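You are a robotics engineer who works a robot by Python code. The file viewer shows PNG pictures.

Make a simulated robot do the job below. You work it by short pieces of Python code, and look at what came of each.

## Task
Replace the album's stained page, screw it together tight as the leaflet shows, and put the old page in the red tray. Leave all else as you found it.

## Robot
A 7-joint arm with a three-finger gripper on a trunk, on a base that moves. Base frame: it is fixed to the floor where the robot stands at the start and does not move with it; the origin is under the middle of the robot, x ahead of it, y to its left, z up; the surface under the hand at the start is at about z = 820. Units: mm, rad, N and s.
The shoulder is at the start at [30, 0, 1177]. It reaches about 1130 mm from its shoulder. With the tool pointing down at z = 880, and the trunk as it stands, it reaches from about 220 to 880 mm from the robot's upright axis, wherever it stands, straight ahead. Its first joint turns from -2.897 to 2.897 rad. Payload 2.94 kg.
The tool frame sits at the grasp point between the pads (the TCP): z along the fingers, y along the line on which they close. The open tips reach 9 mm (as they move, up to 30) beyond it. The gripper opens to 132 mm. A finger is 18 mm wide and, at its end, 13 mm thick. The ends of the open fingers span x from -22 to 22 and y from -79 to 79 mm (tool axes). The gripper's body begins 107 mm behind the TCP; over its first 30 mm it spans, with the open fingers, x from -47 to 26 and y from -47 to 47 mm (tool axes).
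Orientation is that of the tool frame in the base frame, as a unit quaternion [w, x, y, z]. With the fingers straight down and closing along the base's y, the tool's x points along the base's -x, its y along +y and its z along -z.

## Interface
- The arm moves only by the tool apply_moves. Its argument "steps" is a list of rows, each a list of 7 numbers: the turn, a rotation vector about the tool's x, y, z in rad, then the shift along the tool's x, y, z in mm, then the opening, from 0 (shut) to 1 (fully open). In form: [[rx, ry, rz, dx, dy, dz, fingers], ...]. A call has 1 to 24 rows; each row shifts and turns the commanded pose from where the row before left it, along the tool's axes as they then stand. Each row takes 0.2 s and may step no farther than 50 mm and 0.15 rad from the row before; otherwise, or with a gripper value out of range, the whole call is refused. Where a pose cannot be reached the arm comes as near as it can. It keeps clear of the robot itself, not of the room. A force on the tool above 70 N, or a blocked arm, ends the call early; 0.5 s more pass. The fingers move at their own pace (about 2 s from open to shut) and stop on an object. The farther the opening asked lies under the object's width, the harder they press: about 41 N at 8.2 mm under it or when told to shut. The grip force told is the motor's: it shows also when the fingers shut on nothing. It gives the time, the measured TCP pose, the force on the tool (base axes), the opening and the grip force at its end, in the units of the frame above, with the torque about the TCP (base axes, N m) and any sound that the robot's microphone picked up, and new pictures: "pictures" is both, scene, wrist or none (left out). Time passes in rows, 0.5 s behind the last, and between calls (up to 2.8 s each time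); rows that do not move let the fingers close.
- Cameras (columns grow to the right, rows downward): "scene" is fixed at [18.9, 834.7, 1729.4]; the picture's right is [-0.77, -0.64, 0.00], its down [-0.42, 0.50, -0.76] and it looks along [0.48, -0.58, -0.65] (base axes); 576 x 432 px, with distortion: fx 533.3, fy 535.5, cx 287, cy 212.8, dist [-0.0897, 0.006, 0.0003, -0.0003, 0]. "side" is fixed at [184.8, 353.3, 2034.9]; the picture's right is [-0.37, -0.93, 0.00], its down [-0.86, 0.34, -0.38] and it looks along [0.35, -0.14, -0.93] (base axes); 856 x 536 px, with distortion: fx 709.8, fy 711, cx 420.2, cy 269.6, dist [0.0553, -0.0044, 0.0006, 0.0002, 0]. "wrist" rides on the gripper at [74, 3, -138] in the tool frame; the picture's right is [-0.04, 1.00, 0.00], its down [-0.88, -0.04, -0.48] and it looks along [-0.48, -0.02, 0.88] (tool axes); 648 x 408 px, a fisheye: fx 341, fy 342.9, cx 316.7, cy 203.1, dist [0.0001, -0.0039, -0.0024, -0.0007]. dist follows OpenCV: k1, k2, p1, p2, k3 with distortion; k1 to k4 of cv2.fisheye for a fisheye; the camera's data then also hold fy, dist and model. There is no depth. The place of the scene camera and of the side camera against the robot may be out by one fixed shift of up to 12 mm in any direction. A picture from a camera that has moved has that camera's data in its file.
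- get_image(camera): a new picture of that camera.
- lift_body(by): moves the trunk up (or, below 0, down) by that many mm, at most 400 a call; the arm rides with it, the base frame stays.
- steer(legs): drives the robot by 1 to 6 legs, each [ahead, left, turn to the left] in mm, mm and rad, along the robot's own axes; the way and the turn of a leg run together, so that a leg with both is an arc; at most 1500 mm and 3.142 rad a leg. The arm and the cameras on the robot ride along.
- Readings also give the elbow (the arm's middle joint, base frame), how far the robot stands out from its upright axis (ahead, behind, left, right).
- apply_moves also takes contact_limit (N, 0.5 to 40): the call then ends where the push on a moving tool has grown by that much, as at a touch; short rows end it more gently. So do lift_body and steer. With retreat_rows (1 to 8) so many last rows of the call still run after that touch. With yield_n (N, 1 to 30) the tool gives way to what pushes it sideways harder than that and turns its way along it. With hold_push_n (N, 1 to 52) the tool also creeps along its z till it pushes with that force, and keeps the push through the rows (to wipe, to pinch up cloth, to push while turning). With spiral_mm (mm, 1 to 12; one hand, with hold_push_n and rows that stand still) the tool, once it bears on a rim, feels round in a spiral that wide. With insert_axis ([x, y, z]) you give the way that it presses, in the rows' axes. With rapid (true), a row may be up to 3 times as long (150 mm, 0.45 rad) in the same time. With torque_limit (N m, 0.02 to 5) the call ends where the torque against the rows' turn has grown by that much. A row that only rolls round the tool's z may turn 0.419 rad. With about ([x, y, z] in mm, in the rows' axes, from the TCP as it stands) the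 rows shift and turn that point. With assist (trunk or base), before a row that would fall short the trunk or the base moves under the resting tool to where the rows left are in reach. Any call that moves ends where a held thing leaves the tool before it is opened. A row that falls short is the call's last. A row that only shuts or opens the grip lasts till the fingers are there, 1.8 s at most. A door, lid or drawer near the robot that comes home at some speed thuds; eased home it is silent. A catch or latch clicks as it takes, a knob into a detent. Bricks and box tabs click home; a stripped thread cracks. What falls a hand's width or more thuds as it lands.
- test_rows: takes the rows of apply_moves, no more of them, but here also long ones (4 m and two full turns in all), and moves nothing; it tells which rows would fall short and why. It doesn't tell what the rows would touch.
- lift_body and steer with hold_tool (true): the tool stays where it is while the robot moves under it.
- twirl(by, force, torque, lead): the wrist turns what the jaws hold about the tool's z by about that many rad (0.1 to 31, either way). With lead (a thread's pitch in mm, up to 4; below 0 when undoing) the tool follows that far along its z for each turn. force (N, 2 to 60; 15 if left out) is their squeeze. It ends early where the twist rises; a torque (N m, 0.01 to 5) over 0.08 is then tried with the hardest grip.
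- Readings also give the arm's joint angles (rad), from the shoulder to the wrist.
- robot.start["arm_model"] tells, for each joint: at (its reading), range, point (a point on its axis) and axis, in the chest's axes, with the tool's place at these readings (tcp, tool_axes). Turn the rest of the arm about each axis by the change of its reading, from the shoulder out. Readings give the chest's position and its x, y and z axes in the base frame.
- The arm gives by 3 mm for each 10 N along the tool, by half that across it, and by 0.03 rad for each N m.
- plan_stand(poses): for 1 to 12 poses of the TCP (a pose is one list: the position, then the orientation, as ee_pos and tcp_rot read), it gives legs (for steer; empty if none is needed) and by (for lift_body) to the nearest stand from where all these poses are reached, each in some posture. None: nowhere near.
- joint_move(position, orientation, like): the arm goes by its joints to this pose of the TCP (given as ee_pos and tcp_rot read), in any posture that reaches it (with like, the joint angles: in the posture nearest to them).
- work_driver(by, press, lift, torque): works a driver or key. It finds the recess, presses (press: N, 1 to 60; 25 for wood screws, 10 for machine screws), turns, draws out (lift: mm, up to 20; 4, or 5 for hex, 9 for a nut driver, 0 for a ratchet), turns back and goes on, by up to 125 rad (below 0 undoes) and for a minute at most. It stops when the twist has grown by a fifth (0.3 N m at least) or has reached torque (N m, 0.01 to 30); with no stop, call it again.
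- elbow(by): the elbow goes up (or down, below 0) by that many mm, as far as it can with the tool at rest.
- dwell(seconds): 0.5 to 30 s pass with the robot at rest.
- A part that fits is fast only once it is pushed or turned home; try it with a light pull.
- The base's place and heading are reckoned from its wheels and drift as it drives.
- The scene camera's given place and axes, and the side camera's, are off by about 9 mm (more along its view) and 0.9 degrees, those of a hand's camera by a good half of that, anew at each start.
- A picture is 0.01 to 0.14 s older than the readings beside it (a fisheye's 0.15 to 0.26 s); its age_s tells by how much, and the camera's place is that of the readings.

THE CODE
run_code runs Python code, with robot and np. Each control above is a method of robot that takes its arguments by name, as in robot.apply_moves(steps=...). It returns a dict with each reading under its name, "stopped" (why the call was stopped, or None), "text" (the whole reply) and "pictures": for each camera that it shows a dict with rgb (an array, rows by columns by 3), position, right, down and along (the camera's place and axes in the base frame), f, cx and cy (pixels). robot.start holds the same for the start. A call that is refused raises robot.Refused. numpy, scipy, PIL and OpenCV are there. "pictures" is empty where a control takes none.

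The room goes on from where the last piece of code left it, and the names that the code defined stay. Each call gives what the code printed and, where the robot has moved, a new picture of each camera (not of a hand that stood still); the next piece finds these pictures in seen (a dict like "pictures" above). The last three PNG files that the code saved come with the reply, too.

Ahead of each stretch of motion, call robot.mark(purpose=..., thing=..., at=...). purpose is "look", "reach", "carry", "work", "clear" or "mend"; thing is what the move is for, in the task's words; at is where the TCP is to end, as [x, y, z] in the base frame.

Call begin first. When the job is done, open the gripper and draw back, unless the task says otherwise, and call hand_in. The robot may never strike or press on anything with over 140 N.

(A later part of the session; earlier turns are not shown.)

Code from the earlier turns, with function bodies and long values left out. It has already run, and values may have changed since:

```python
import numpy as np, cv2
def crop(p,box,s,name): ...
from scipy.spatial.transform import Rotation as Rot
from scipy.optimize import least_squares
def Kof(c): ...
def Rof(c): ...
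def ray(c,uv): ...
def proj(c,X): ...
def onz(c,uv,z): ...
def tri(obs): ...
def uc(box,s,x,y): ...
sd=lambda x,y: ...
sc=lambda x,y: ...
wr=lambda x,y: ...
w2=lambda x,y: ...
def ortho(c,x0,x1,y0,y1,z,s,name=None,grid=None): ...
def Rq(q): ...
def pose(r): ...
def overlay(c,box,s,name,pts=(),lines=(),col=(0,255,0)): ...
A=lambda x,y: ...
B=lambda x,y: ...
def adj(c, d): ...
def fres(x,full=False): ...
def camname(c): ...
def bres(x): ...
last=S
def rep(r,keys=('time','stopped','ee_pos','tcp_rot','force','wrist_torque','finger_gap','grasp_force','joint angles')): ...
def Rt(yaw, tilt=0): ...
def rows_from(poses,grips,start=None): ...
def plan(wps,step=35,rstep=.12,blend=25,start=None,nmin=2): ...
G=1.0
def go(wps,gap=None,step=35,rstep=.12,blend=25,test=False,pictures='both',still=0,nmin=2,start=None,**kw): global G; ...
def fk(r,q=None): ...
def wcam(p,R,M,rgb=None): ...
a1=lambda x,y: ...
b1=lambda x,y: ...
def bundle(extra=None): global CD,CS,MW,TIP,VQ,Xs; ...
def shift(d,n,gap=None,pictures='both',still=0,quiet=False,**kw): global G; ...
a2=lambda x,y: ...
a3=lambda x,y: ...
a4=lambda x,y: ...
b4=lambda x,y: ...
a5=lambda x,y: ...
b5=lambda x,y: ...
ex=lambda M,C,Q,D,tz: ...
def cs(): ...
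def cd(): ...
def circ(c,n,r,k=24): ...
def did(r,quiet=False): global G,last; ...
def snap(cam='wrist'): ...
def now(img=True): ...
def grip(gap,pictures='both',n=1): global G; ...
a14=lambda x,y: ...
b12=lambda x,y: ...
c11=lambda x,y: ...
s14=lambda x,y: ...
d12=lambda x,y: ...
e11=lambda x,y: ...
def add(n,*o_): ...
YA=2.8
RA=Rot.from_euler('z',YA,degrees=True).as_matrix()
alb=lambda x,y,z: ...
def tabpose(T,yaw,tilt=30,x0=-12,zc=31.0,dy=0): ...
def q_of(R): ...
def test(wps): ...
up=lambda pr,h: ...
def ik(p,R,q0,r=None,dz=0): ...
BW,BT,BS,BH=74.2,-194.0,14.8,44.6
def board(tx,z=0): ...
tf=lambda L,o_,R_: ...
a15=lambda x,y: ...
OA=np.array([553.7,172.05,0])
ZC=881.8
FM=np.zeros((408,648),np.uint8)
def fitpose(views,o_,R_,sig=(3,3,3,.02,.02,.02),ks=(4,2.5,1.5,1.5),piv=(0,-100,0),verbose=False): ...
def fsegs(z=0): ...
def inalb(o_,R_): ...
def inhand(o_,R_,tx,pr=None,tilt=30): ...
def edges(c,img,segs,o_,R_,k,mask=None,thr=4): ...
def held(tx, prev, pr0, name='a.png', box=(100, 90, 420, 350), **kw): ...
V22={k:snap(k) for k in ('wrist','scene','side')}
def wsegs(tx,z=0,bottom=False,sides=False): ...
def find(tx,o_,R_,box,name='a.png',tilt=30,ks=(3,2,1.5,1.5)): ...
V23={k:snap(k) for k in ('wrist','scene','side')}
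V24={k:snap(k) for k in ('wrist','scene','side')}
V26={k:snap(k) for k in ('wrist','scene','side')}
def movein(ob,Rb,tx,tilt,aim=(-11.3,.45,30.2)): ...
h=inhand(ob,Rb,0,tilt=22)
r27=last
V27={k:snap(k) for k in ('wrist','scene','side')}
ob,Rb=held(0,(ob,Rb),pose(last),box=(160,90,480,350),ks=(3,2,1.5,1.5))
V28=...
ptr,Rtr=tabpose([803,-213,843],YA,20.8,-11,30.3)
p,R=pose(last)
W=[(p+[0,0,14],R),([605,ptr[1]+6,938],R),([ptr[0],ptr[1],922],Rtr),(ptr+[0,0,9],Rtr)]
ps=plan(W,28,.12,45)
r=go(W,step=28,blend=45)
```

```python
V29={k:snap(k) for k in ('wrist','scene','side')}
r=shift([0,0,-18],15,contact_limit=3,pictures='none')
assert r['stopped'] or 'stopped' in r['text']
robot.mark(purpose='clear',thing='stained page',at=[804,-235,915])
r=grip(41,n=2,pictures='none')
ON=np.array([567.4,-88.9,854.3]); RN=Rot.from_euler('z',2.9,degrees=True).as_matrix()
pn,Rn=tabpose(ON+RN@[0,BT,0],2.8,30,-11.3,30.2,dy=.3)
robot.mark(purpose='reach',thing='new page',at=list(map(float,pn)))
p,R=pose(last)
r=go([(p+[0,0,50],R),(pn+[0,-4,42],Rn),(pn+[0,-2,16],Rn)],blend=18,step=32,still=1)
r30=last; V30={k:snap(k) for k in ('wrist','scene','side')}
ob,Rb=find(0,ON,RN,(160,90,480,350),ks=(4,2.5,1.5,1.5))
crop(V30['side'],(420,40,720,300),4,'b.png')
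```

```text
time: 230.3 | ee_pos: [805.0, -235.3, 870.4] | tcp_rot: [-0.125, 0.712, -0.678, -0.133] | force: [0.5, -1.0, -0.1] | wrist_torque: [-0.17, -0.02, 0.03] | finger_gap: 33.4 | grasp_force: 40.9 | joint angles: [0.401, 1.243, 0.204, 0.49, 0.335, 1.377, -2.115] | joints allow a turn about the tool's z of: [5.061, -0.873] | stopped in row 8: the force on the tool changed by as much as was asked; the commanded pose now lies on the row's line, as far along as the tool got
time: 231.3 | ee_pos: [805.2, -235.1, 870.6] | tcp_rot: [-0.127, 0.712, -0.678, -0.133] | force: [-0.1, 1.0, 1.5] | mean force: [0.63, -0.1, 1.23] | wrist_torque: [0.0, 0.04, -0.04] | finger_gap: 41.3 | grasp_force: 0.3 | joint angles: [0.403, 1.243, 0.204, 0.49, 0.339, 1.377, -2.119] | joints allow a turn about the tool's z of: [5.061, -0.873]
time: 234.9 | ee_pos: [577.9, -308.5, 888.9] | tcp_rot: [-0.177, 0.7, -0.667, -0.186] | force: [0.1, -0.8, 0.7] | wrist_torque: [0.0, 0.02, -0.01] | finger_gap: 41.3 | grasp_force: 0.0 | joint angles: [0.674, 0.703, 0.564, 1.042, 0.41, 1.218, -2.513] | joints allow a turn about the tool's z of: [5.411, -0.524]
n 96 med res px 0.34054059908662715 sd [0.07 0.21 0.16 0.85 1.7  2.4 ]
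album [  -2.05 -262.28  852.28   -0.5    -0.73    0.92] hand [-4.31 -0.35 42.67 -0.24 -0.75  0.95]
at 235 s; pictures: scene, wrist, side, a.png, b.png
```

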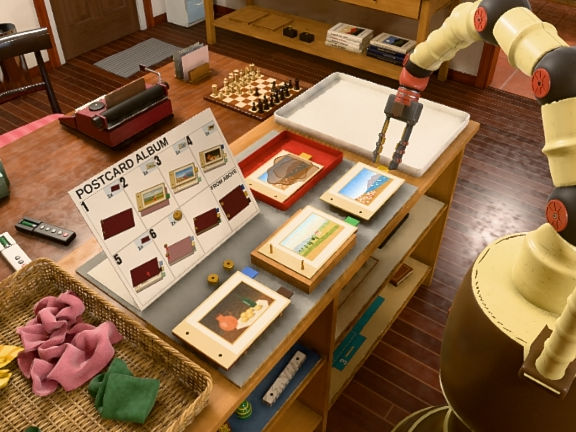

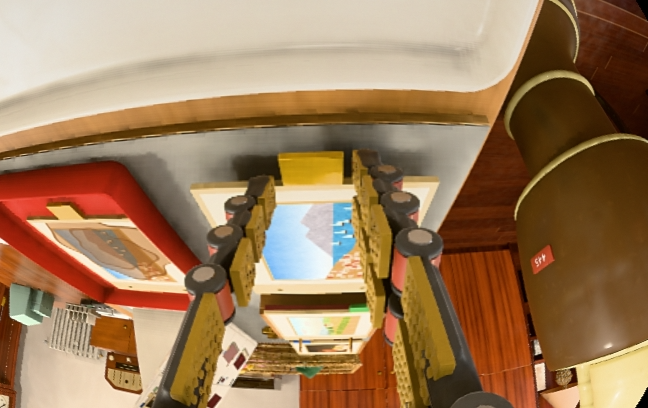

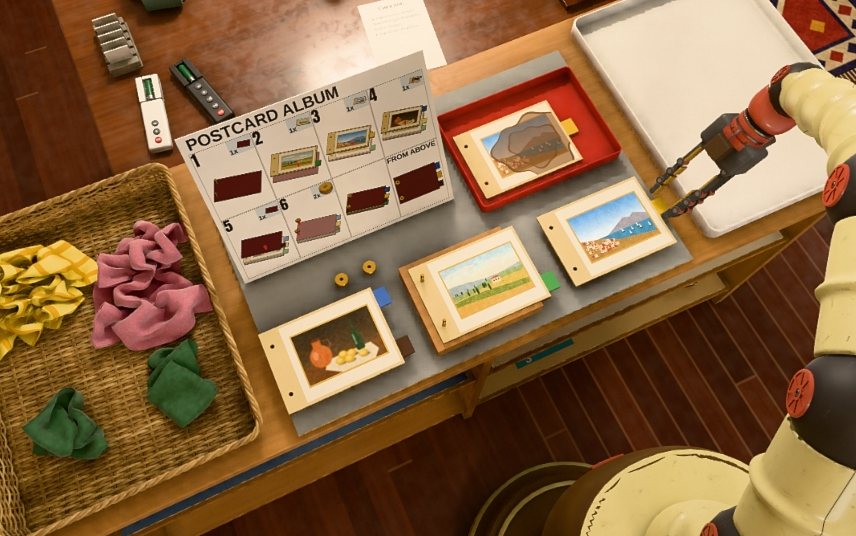

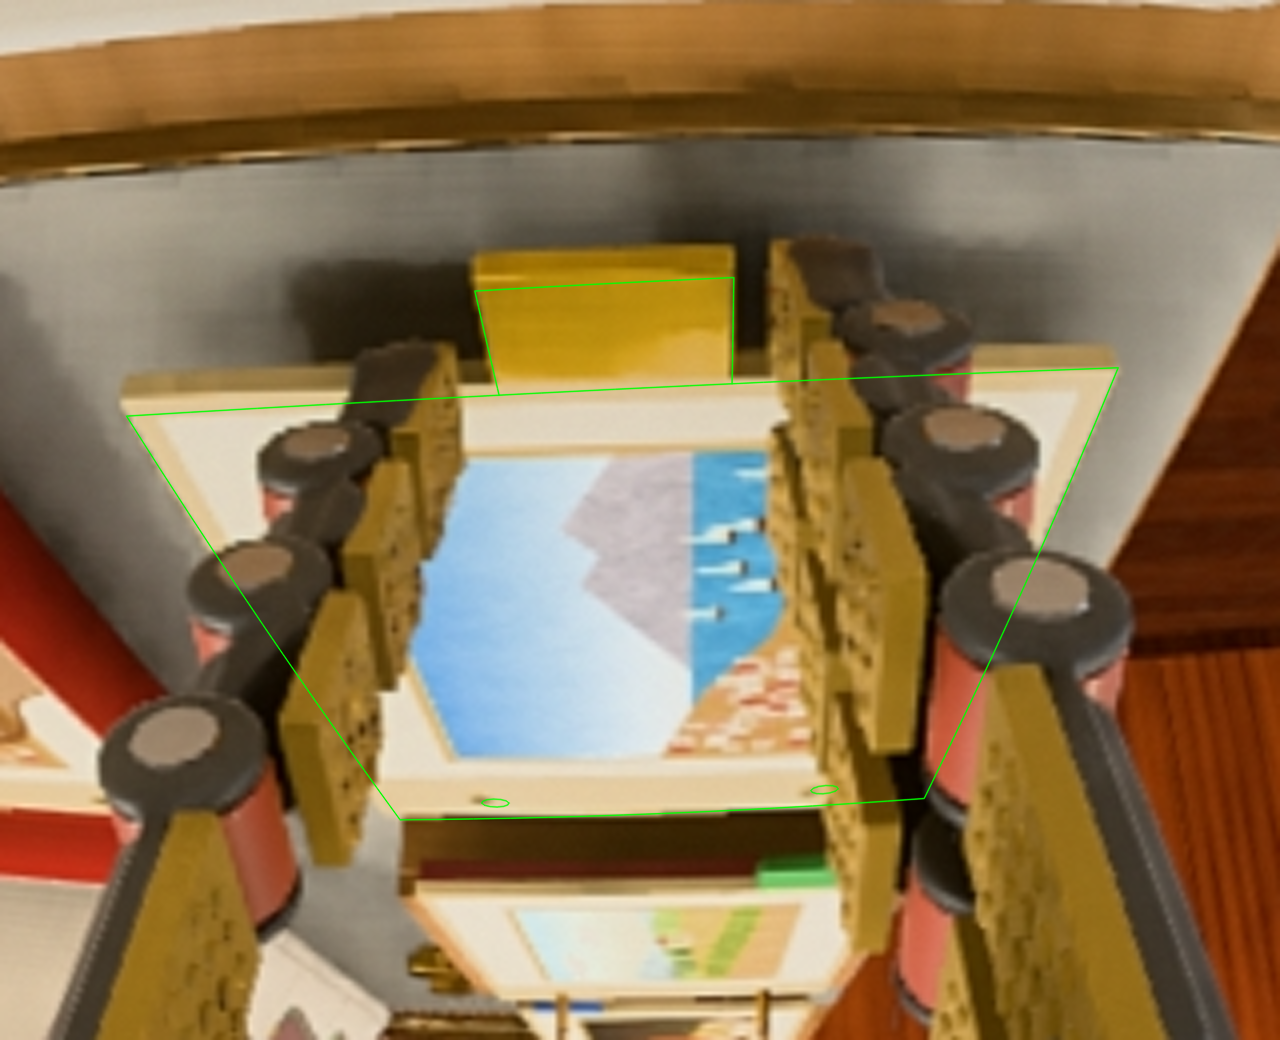

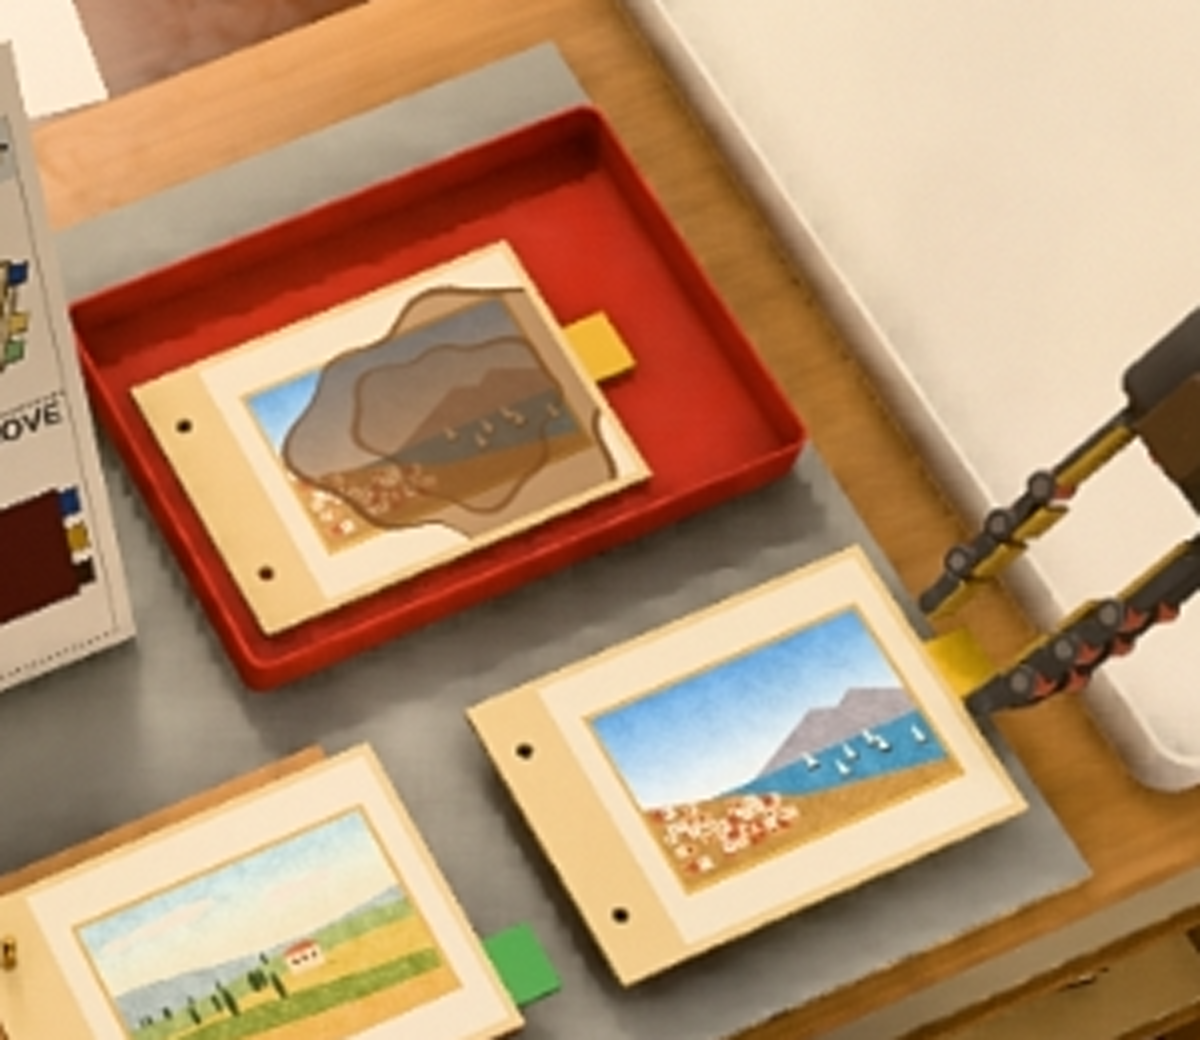

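```python
def fitpose(views,o_,R_,sig=(3,3,3,.02,.02,.02),ks=(4,2.5,1.5,1.5),piv=(0,-100,0),verbose=False,points=()):
    o0=np.array(o_,float);R0_=R_;x=np.zeros(6);piv=np.array(piv,float)
    def T(x):
        R=R0_@Rot.from_rotvec(x[3:]).as_matrix(); return o0+R0_@(piv+x[:3])-R@piv,R
    for k in ([None] if len(points) else [])+list(ks):
        E=[(c,edges(c,img,segs,*T(x),k,mask)) for c,img,segs,mask in views] if k else []
        E=[(c,*[np.array([e[i] for e in l]) for i in range(3)]) for c,l in E if l]
        def f(x):
            a,b=T(x); return np.concatenate([((proj(c,a+X@b.T)-u)*n).sum(1)/.6 for c,X,u,n in E]+[(proj(c,a+b@np.array(X,float))-u)/.3 for c,X,u in points]+[x/np.array(sig)])
        s=least_squares(f,x,loss='soft_l1',f_scale=1.0,x_scale=[1,1,1,.01,.01,.01]); x=s.x
    if verbose: print('n',len(s.fun)-6,'med res px',round(np.median(abs(s.fun[:-6]))*.6,2),'pt res',s.fun[-6-2*len(points):-6]*.3)
    return T(x)
def blob(img,uv,rx=6,ry=3):
    u,v=int(round(uv[0])),int(round(uv[1])); g=img[v-ry:v+ry+1,u-rx:u+rx+1].astype(float).sum(2)
    w=np.median(g)-g; w=np.clip(w-.25*w.max(),0,None); yy,xx=np.mgrid[v-ry:v+ry+1,u-rx:u+rx+1]
    return np.array([(w*xx).sum(),(w*yy).sum()])/w.sum()
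m=lambda x,y:uc((160,90),4,x,y)
c=wcam(*pose(last),MW,V30['wrist']['rgb'])
PT=[(c,[BH,0,0],m(483,800)),(c,[-BH,0,0],m(815,794)),(c,[BW,BT,0],m(121,407)),(c,[-BW,BT,0],m(1117,371)),(c,[BW,BS,0],m(388,822)),(c,[BW,BT,-6],m(126,375)),(c,[-BW,BT,-6],m(1112,347))]
ob,Rb=fitpose([(c,c['rgb'],wsegs(0,bottom=True,sides=True),FM)],ON,RN,sig=(2,2,2,.008,.008,.02),ks=(1.2,1.2),piv=(0,BT,0),points=PT,verbose=True)
print(inalb(ob,Rb),inhand(ob,Rb,0)); overlay(c,(160,90,480,350),4,'a.png',lines=tf(board(0),ob,Rb));
```

```text
n 140 med res px 0.22 pt res [ 0.12  0.2  -0.42 -0.18  0.08 -0.1  -0.18  1.36 -0.07 -1.55  0.66 -0.31 -0.95 -0.92]
[   0.92 -262.72  852.68   -0.47    0.02    0.15] [-4.05 -0.73 42.18 -0.22  0.    0.18]
at 235 s; pictures: a.png
```

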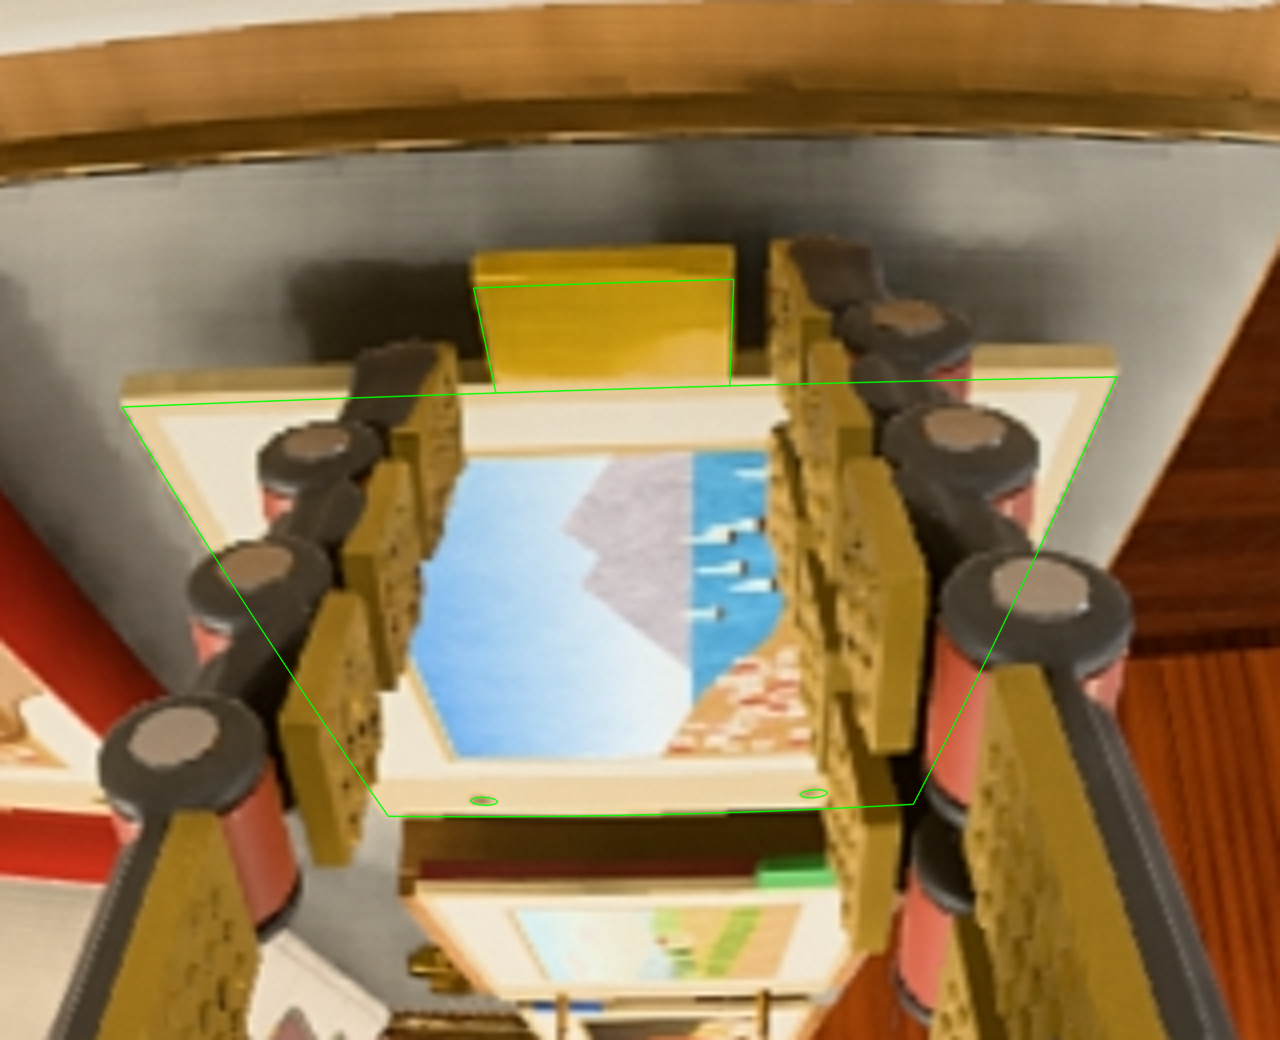

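```python
r=movein(ob,Rb,0,30,aim=(-11.5,.1,29.9))
def wfit(tx,o_,R_,box,sides=False,name='a.png',holes=(1,-1),ks=(1.8,1.2,1.2),sig=(1.5,1.5,1.5,.006,.006,.006),img=None,pr=None):
    pr=pr or pose(last); c=wcam(*pr,MW,snap()['rgb'] if img is None else img)
    PT=[]
    for s in holes:
        u=proj(c,o_+R_@[s*BH,0,0]); u=blob(c['rgb'],u,5,2); u=blob(c['rgb'],u,4,2); PT.append((c,[s*BH,0,0],u))
    a,b=fitpose([(c,c['rgb'],wsegs(tx,bottom=True,sides=sides),FM)],o_,R_,sig=sig,ks=ks,piv=(tx,BT,0),points=PT,verbose=True)
    print('album',inalb(a,b),'hand',inhand(a,b,tx,pr)); overlay(c,box,4,name,lines=tf(board(tx),a,b)); return a,b
def fromhand(tx,h,pr=None):
    p,R=pr or pose(last); Rb=R@Rt(90,30).T@Rot.from_rotvec(np.array(h[3:])/57.296).as_matrix(); return p+R@np.array(h[:3])-Rb@[tx,BT,0],Rb
ob,Rb=wfit(0,*fromhand(0,[-11,.1,30.7,-.25,0,.18]),(160,90,480,350),sides=True,holes=(1,))
```

```text
time: 236.4 | ee_pos: [578.7, -309.2, 874.7] | tcp_rot: [-0.178, 0.7, -0.667, -0.186] | force: [0.8, -0.5, 1.2] | wrist_torque: [0.04, 0.02, 0.0] | finger_gap: 41.3 | grasp_force: 0.1 | joint angles: [0.675, 0.728, 0.567, 1.031, 0.412, 1.204, -2.52] | joints allow a turn about the tool's z of: [5.411, -0.524]
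n 96 med res px 0.19 pt res [0.05 0.1 ]
album [   0.1  -263.38  851.68   -0.59    0.15    0.15] hand [-10.83   0.89  30.44  -0.41   0.21   0.2 ]
at 236 s; pictures: scene, wrist, side, a.png
```

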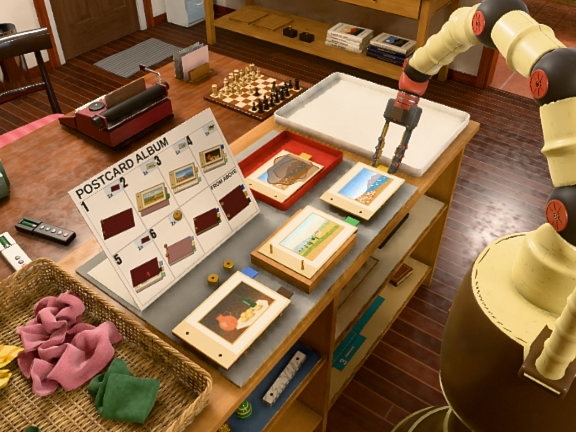

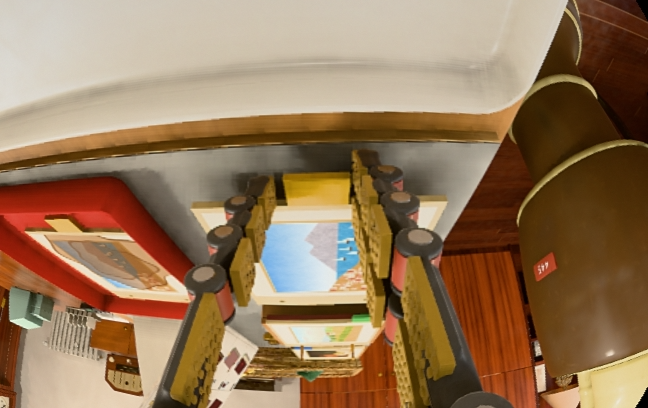

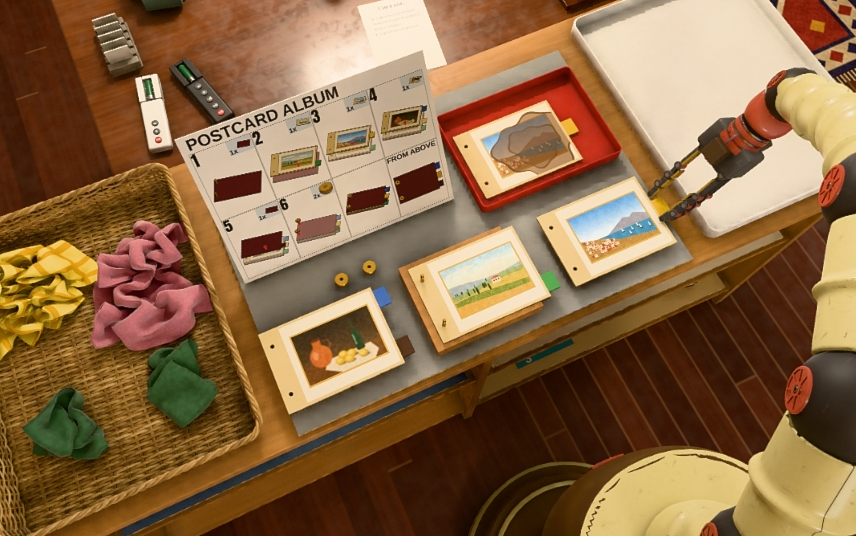

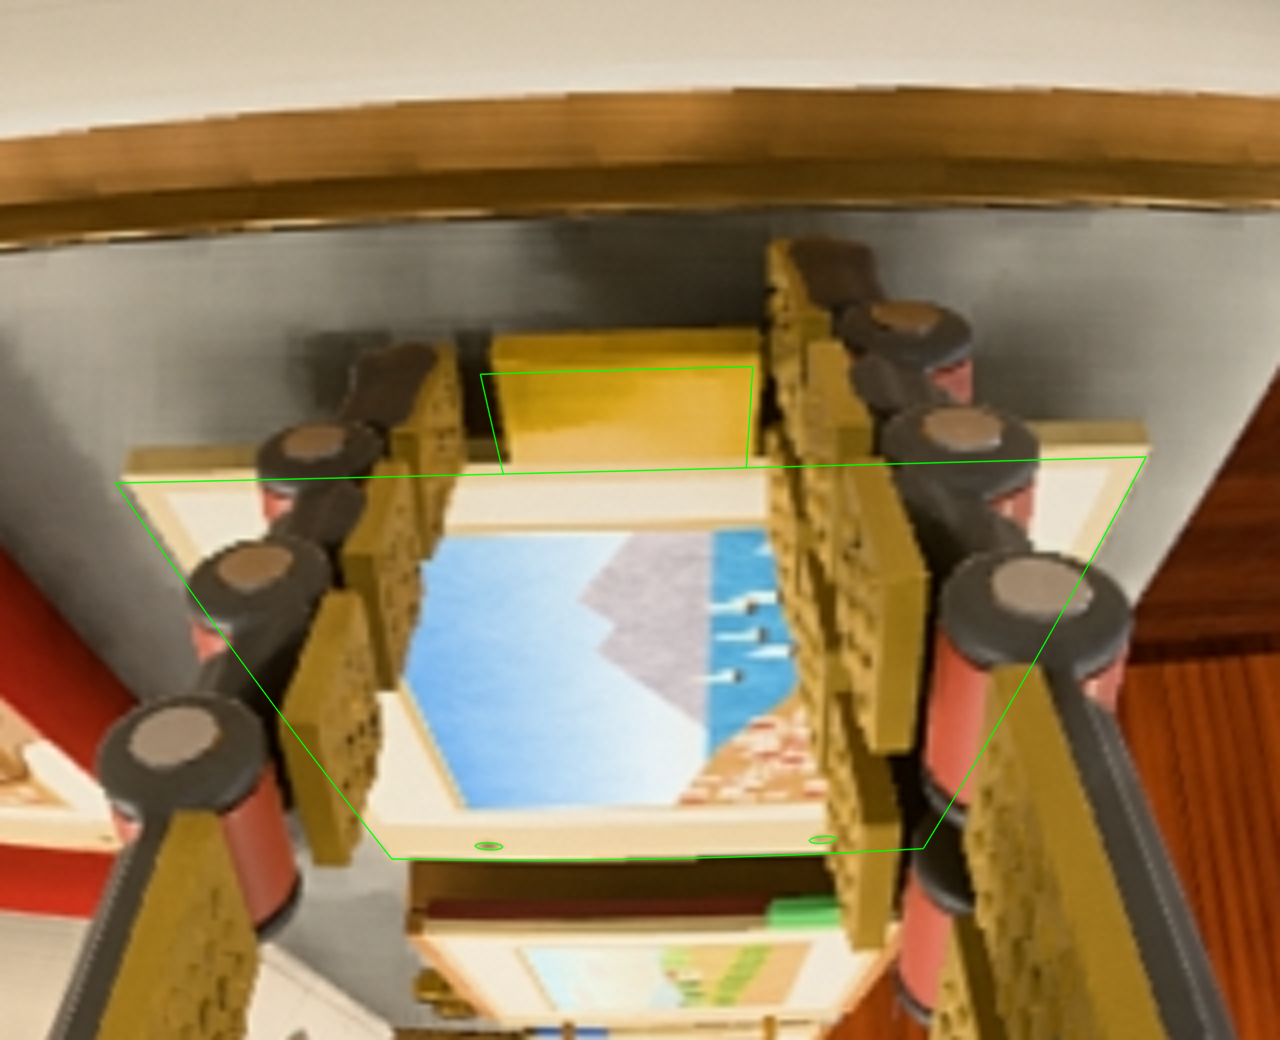

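```python
R=pose(last)[1]
r=shift(R@[0.3,1.3,0.2],1,gap=0,still=6,pictures='none')
r31=last
ob,Rb=wfit(0,*fromhand(0,[-11,.2,30.5,-.35,0.1,.18]),(160,90,480,350),holes=(1,),name='c.png')
hN=inhand(ob,Rb,0)
assert 33<r['finger_gap']<35 and r['grasp_force']>30
pi_,Ri=tabpose(alb(0,-194.3,904),YA-.1,30.3,hN[0],hN[2],dy=hN[1])
robot.mark(purpose='carry',thing='new page',at=list(map(float,pi_-[0,0,34])))
p,R=pose(last)
r=go([(p+[0,0,62],R),(pi_+[0,0,14],Ri),(pi_,Ri)],blend=18,step=24,still=2)
r32=last; V32={k:snap(k) for k in ('wrist','scene','side')}
ob,Rb=wfit(0,*fromhand(0,hN),(160,90,480,350),holes=(1,),img=V32['wrist']['rgb'])
overlay({**CS,'rgb':V32['scene']['rgb']},(240,180,390,300),8,'b.png',lines=tf(board(0),ob,Rb));
```

```text
time: 237.8 | ee_pos: [577.3, -309.7, 874.0] | tcp_rot: [-0.178, 0.7, -0.666, -0.189] | force: [-0.8, -0.5, 2.0] | mean force: [-0.58, -0.43, 1.33] | wrist_torque: [0.06, 0.08, 0.06] | finger_gap: 33.6 | grasp_force: 40.7 | joint angles: [0.675, 0.73, 0.567, 1.03, 0.412, 1.206, -2.522] | joints allow a turn about the tool's z of: [5.411, -0.524]
n 85 med res px 0.23 pt res [0.06 0.55]
album [   0.12 -262.86  853.78   -0.03    0.12   -0.01] hand [-11.95  -0.15  30.18  -0.11  -0.02  -0.1 ]
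time: 242.3 | ee_pos: [565.2, -45.9, 923.0] | tcp_rot: [-0.179, 0.699, -0.667, -0.188] | force: [0.9, -1.0, -0.8] | mean force: [0.0, -0.18, -1.23] | wrist_torque: [-0.12, -0.01, 0.04] | finger_gap: 33.6 | grasp_force: 40.6 | joint angles: [0.323, 0.311, 0.747, 1.442, 0.616, 0.942, -2.388] | joints allow a turn about the tool's z of: [5.411, -0.698]
n 111 med res px 0.3 pt res [0.08 0.42]
album [  1.66   0.67 902.69  -0.08  -0.13  -0.23] hand [-11.52   0.01  29.84  -0.16  -0.17  -0.13]
at 242 s; pictures: scene, wrist, side, c.png, a.png, b.png
```

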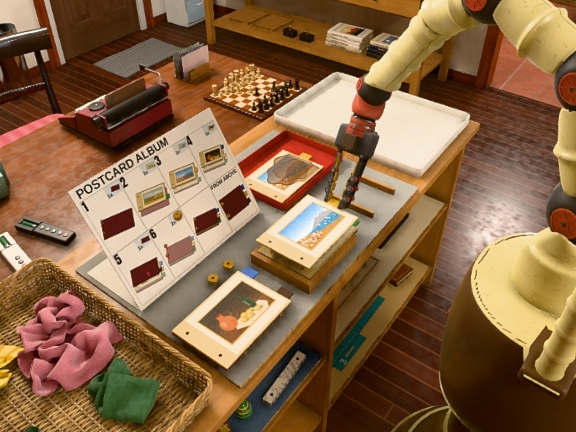

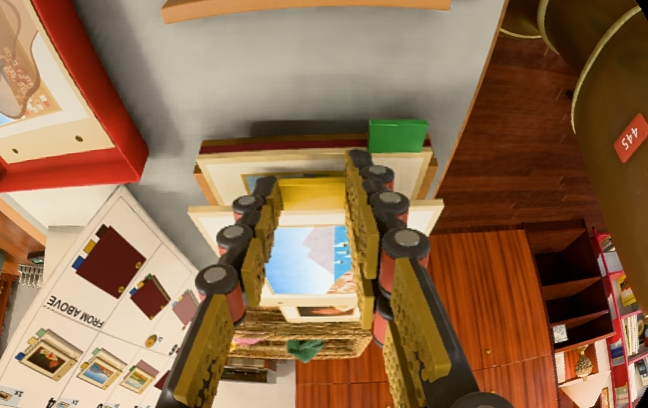

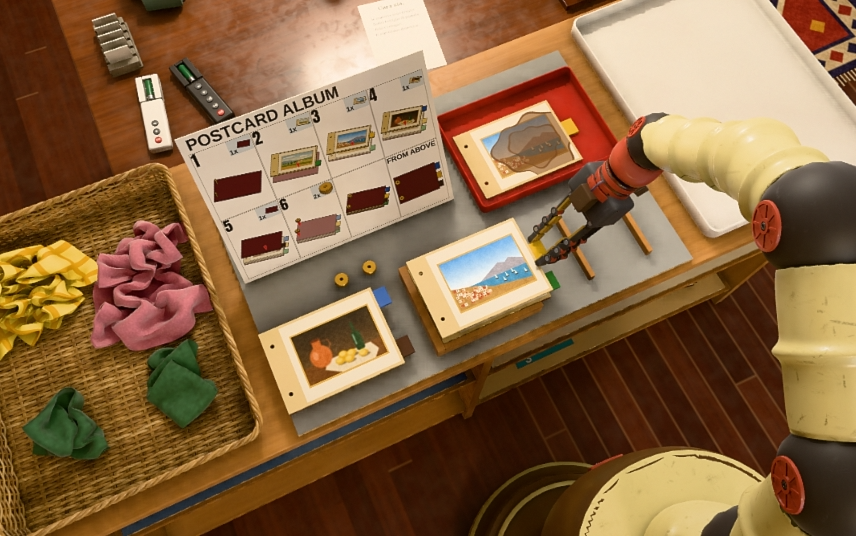

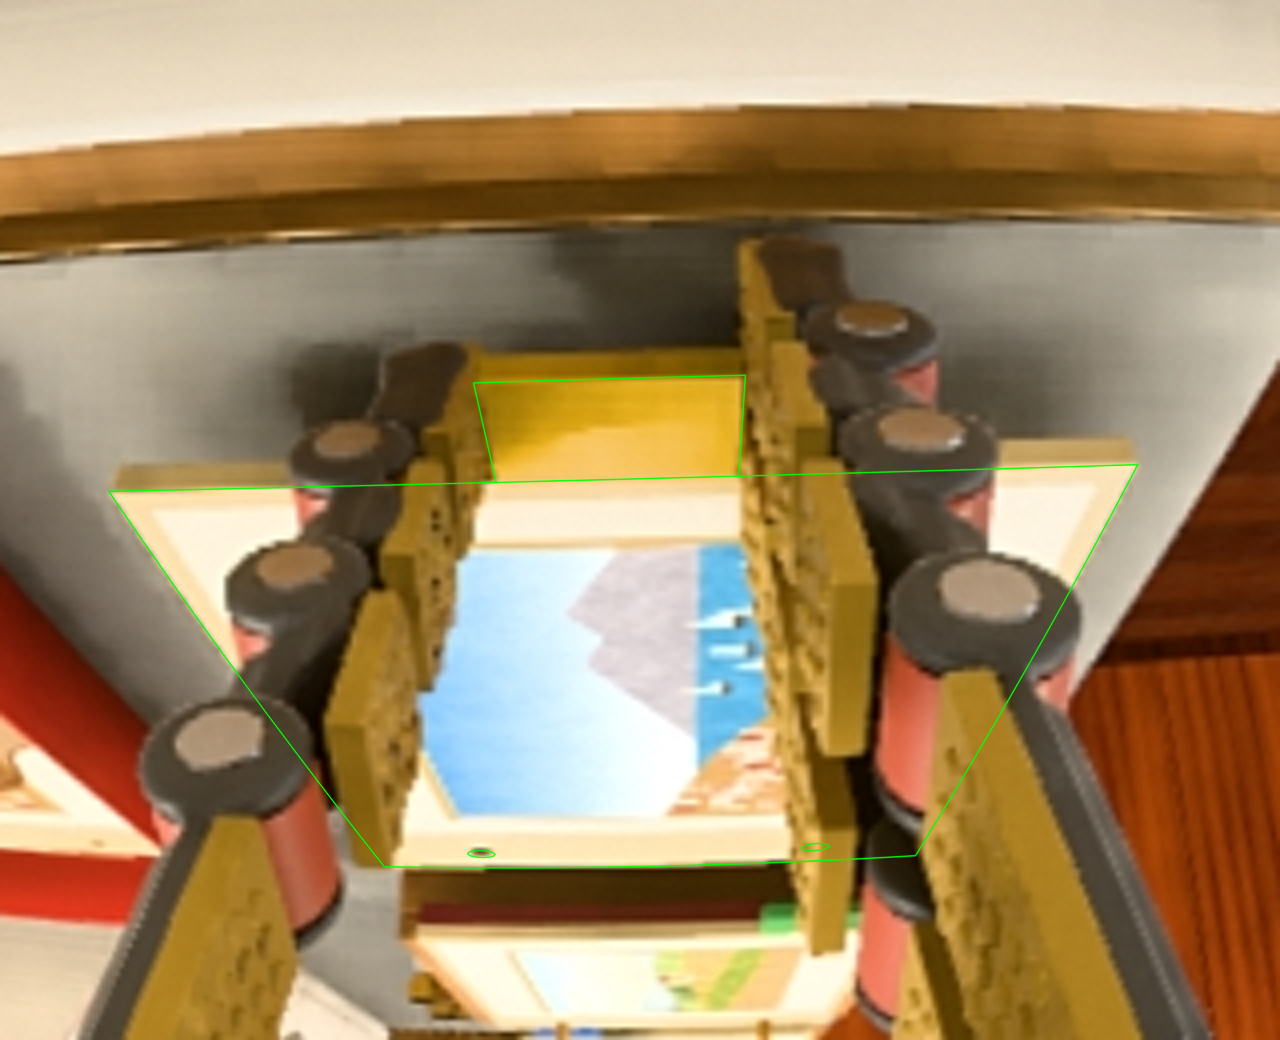

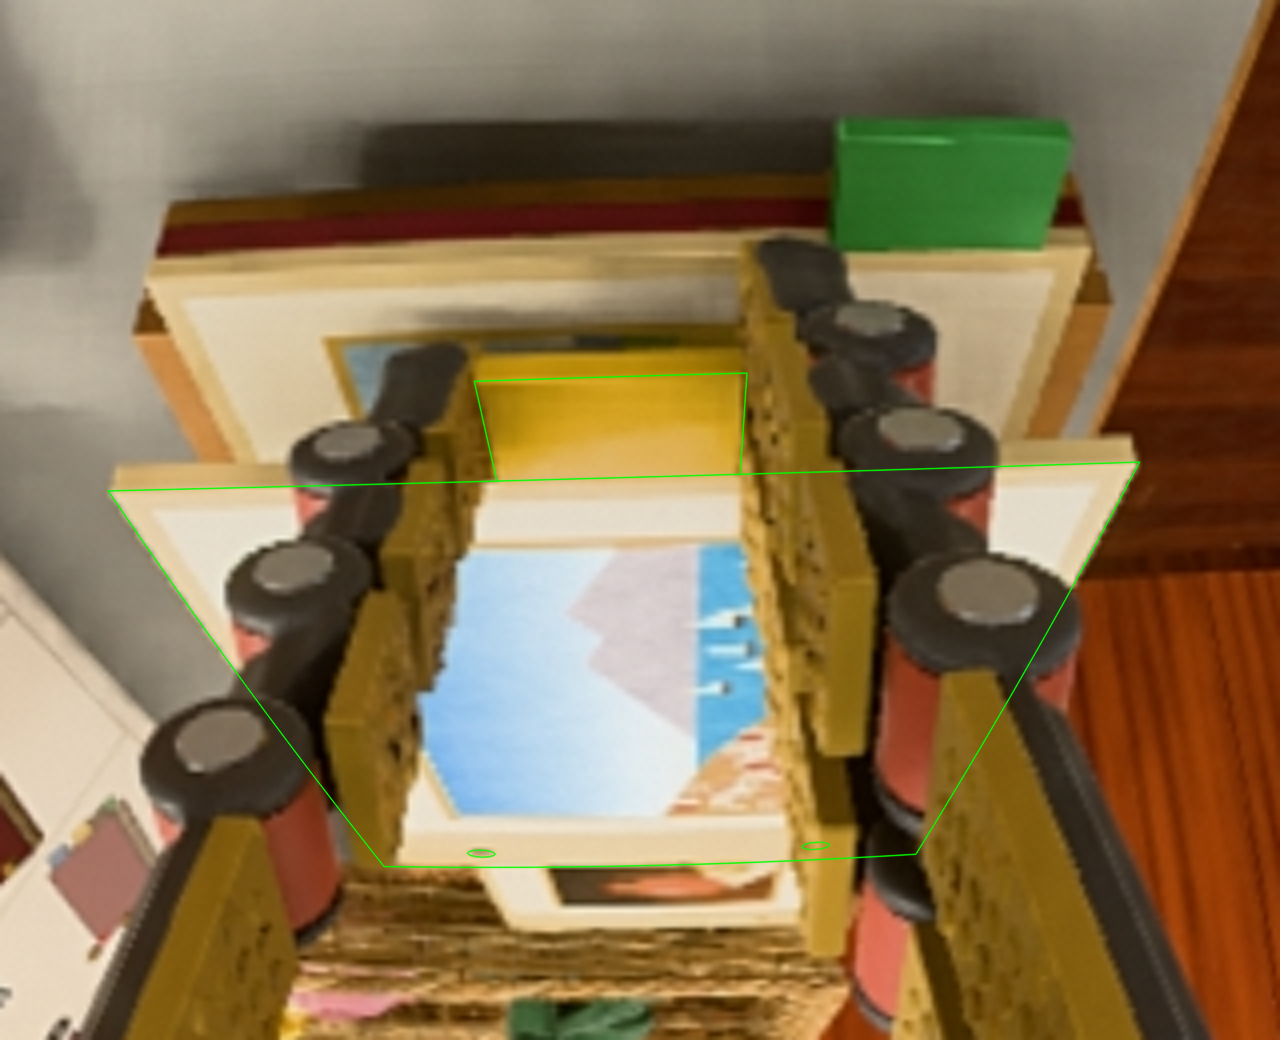

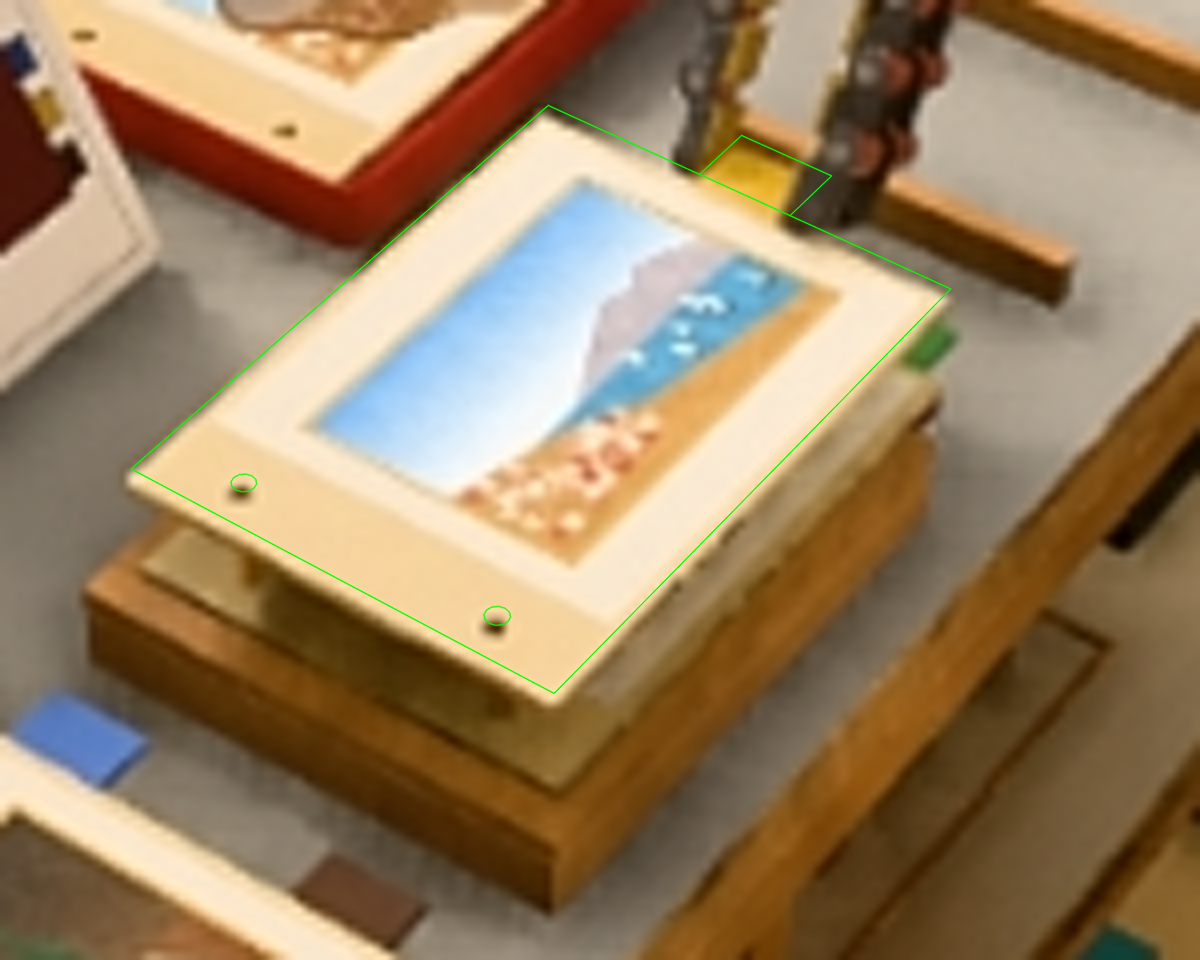

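```python
TOP=[([-BW,BT,0],[BW,BT,0]),([BW,BT,0],[BW,BS,0]),([-BW,BT,0],[-BW,BS,0]),([-BW,BS,0],[BW,BS,0]),([-BW,BS,0],[BW,BS,0])]
def ffit(V,z,o_=None,holes=False):
    o_=alb(0,0,z) if o_ is None else o_
    a,b=fitpose([(CS,V['scene']['rgb'],TOP,None),(CD,V['side']['rgb'],TOP,None)],o_,RA,sig=(4,4,4,.01,.005,.01),ks=(2,1.5,1.2))
    s=str(inalb(a,b))
    if holes:
        for sg in (-1,1):
            ob_=[]
            for c,k in ((CS,'scene'),(CD,'side')):
                u=proj(c,a+b@[sg*BH,0,0]); u=blob(V[k]['rgb'],u,4,4); u=blob(V[k]['rgb'],u,3,3); ob_.append((c,u))
            X,e=tri(ob_); s+=f' hole{sg} {(X-OA)@RA-[sg*BH,0,0]} {e[0]}'
    print(s); return a,b
print('in place'); ffit(V22,875.8); ffit(V23,875.8); ffit(V26,869.8); ffit(V27,869.8); ffit(V29,863.8); ffit(V30,863.8)
print('lifted'); ffit(V24,899,holes=True); ffit(V28,898,holes=True)
print('now'); ffit(V32,900,alb(1,1,900),holes=True); V={k:snap(k) for k in ('scene','side')}; fa,fb=ffit(V,900,alb(1,1,900),holes=True)
# the album as the hand camera sees it
def albsegs(tabs):
    s=[([-BW,BT,ZC-24],[BW,BT,ZC-24])]
    for tx,z in tabs:
        a,b=tx-16.9,tx+16.9; s+=[([a,BT-24,z-6],[b,BT-24,z-6]),([a,BT,z],[b,BT,z]),([a,BT-24,z],[a,BT,z])]
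    z=max(t[1] for t in tabs); s+=[([BW,BT,z],[BW,BT+50,z]),([-BW,BT,z],[-BW,BT+50,z])]
    return s
c=wcam(*pose(last),MW,V32['wrist']['rgb'])
a,b=fitpose([(c,c['rgb'],albsegs([(-49.5,ZC-18)]),FM)],OA,RA,sig=(2,2,2,.003,.003,.003),ks=(3,2,1.5),piv=(0,BT,ZC),verbose=True)
print('album by wrist',(a+b@[0,BT,ZC]-OA)@RA,inalb(a,b)[3:],' page in album',(ob-a)@b,(ob+Rb@[0,BT,0]-a)@b)
overlay(c,(160,90,480,350),4,'a.png',lines=tf(board(-49.5,ZC-18),a,b))
overlay({**CD,'rgb':V['side']['rgb']},(390,200,570,360),6,'b.png',lines=tf(board(0),fa,fb));
```

```text
in place
[ -0.57   0.56 874.84  -0.11  -0.59   0.24]
[ -0.58   0.54 874.83  -0.08  -0.6    0.29]
[ -0.66   0.39 869.76  -0.15  -0.78   0.24]
[ -0.59   0.42 869.57  -0.12  -0.79   0.29]
[ -0.14   0.18 865.     0.12  -0.39   0.26]
[ -0.14   0.17 865.     0.1   -0.39   0.26]
lifted
[ -0.29   0.5  898.56  -0.28  -1.13   0.28] hole-1 [ -0.11   0.05 898.43] 0.1 hole1 [  0.52   0.52 898.83] 0.0
[ -0.02   1.24 898.98  -0.5   -0.91   0.21] hole-1 [ -0.45   1.02 900.11] 0.1 hole1 [  1.86   1.05 897.04] 0.8
now
[  0.09   3.87 900.61  -0.23  -1.     0.08] hole-1 [ -0.03   3.91 901.32] 0.3 hole1 [  0.56   3.17 901.01] 0.2
[  0.09   3.87 900.6   -0.25  -1.     0.08] hole-1 [ -0.02   3.91 901.28] 0.3 hole1 [  0.58   3.17 900.98] 0.2
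n 103 med res px 0.25 pt res []
album by wrist [  -0.57 -189.65  879.9 ] [ 0.04 -0.03  0.34]  page in album [  3.36  -3.68 904.47] [   1.42 -197.67  904.85]
at 242 s; pictures: a.png, b.png
```

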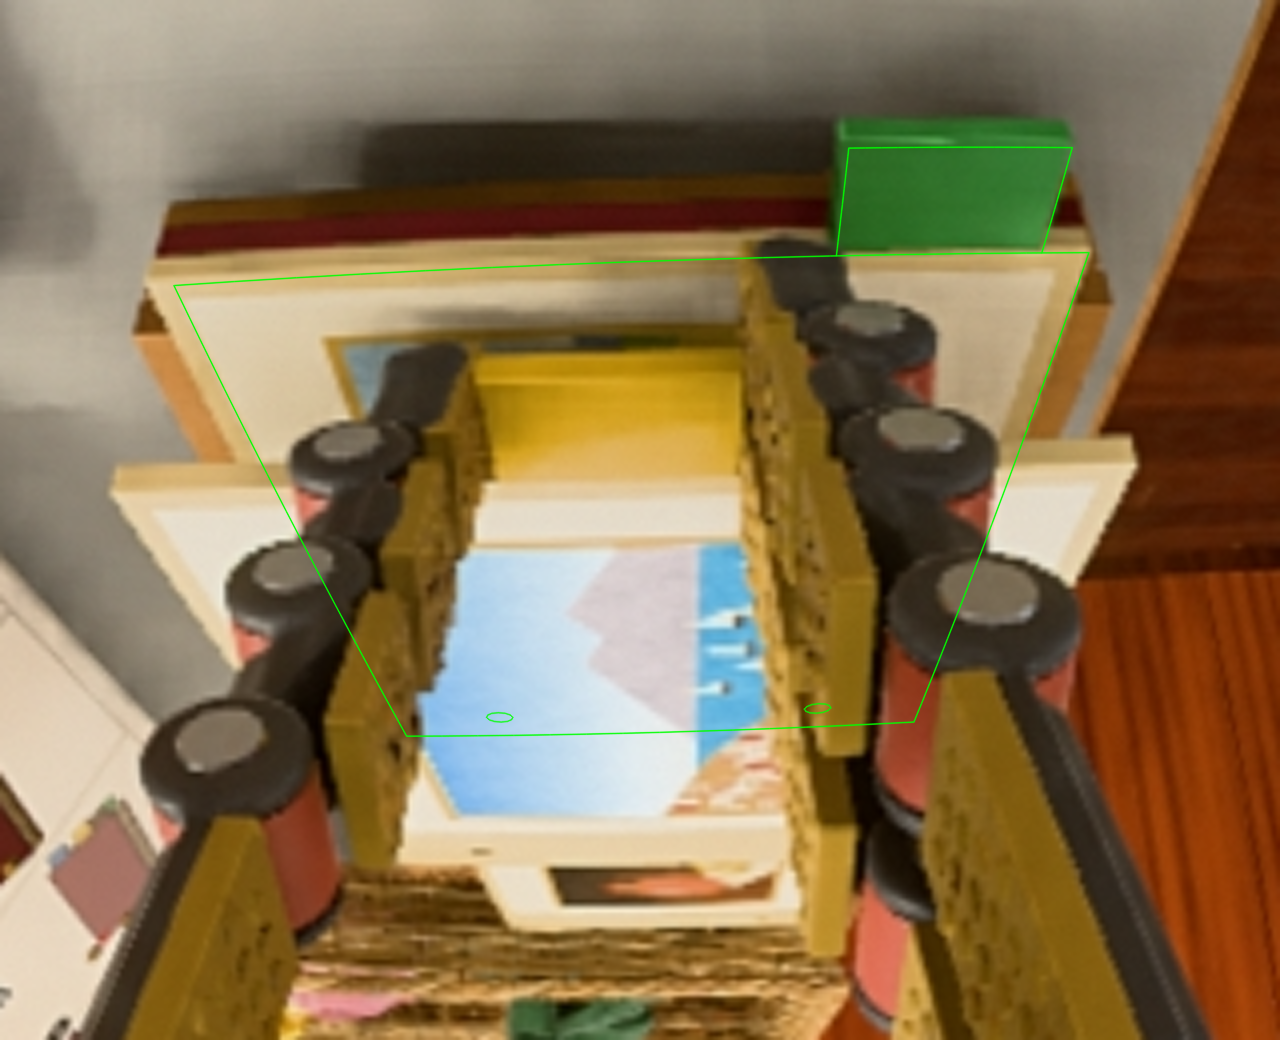

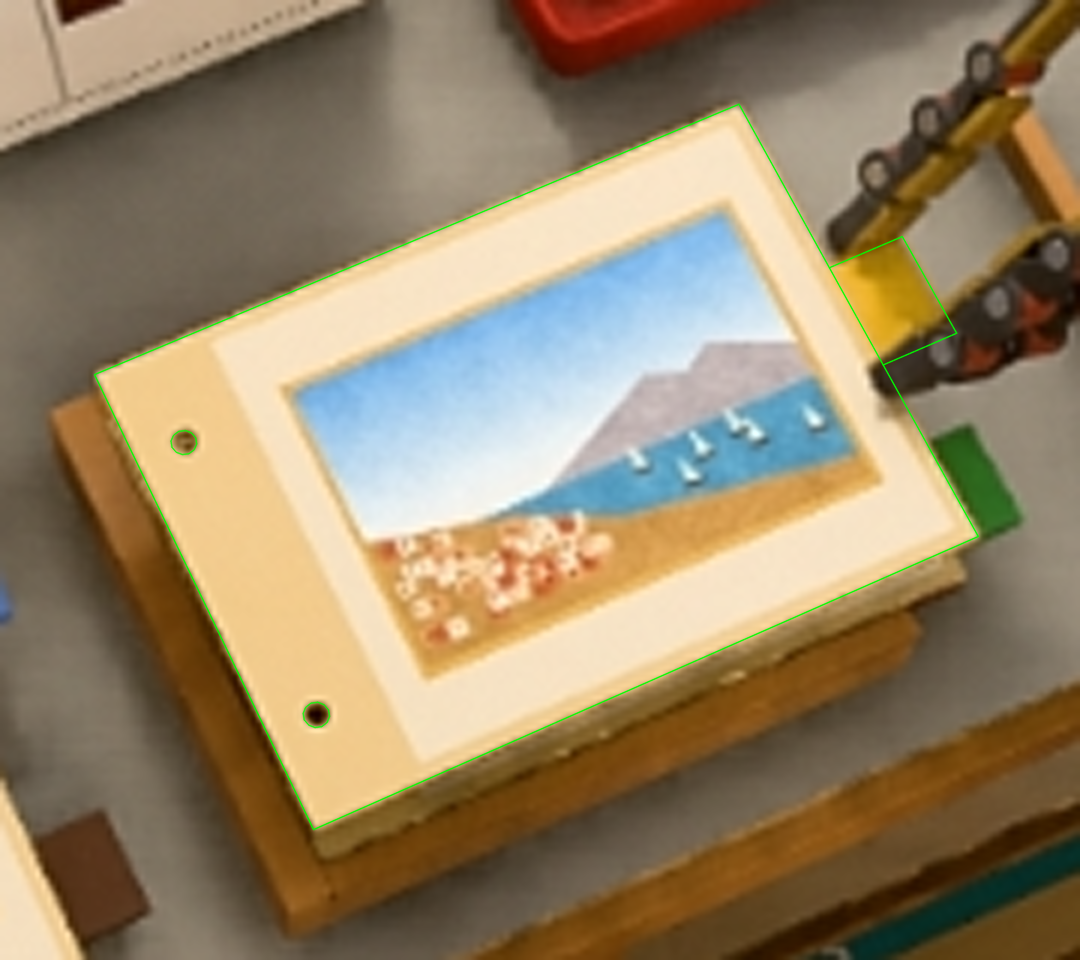

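```python
zg=ZC-18
PT=[(c,[BW,BT,zg],m(146,277)),(c,[-BW,BT,zg],m(1093,248)),(c,[-49.5+16.9,BT-24,zg],m(839,143)),(c,[-49.5-16.9,BT-24,zg],m(1074,145)),(c,[BW,BT,zg-6],m(155,255)),(c,[-49.5-16.9,BT,zg],m(1043,249))]
a,b=fitpose([(c,c['rgb'],albsegs([(-49.5,zg)]),FM)],OA,RA,sig=(3,3,3,.003,.003,.003),ks=(1.2,1.2),piv=(0,BT,ZC),verbose=True,points=PT)
print('album by wrist',(a+b@[0,BT,ZC]-OA)@RA,inalb(a,b)[3:],' page in album',(ob-a)@b,(ob+Rb@[0,BT,0]-a)@b)
```

```text
n 94 med res px 0.18 pt res [ 0.19  2.66 -0.75  0.39  0.1  -0.23  0.02 -1.05 -0.29  0.87 -0.1   0.25]
album by wrist [   1.34 -195.14  884.31] [-0.01 -0.23  0.4 ]  page in album [  1.76   1.8  900.2 ] [  -0.39 -192.19  900.44]
at 242 s; pictures: none, as the robot has not moved
```

```python
r=shift(RA@[-.4,-3.0,-1.0],2,still=2,pictures='none')
V={k:snap(k) for k in ('scene','side')}; fa,fb=ffit(V,900,alb(0,1,899.6),holes=True)
```

```text
time: 243.2 | ee_pos: [563.5, -49.4, 922.5] | tcp_rot: [-0.179, 0.699, -0.667, -0.188] | force: [-0.4, -1.0, -0.7] | mean force: [0.46, -0.12, -0.58] | wrist_torque: [-0.14, -0.03, -0.03] | finger_gap: 33.6 | grasp_force: 41.4 | joint angles: [0.328, 0.312, 0.747, 1.44, 0.613, 0.946, -2.389] | joints allow a turn about the tool's z of: [5.411, -0.698]
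[  0.01   0.21 900.56  -0.23  -1.     0.03] hole-1 [  3.36  -1.27 892.01] 0.9 hole1 [  0.26   0.33 901.54] 0.2
at 243 s; pictures: scene, wrist, side
```

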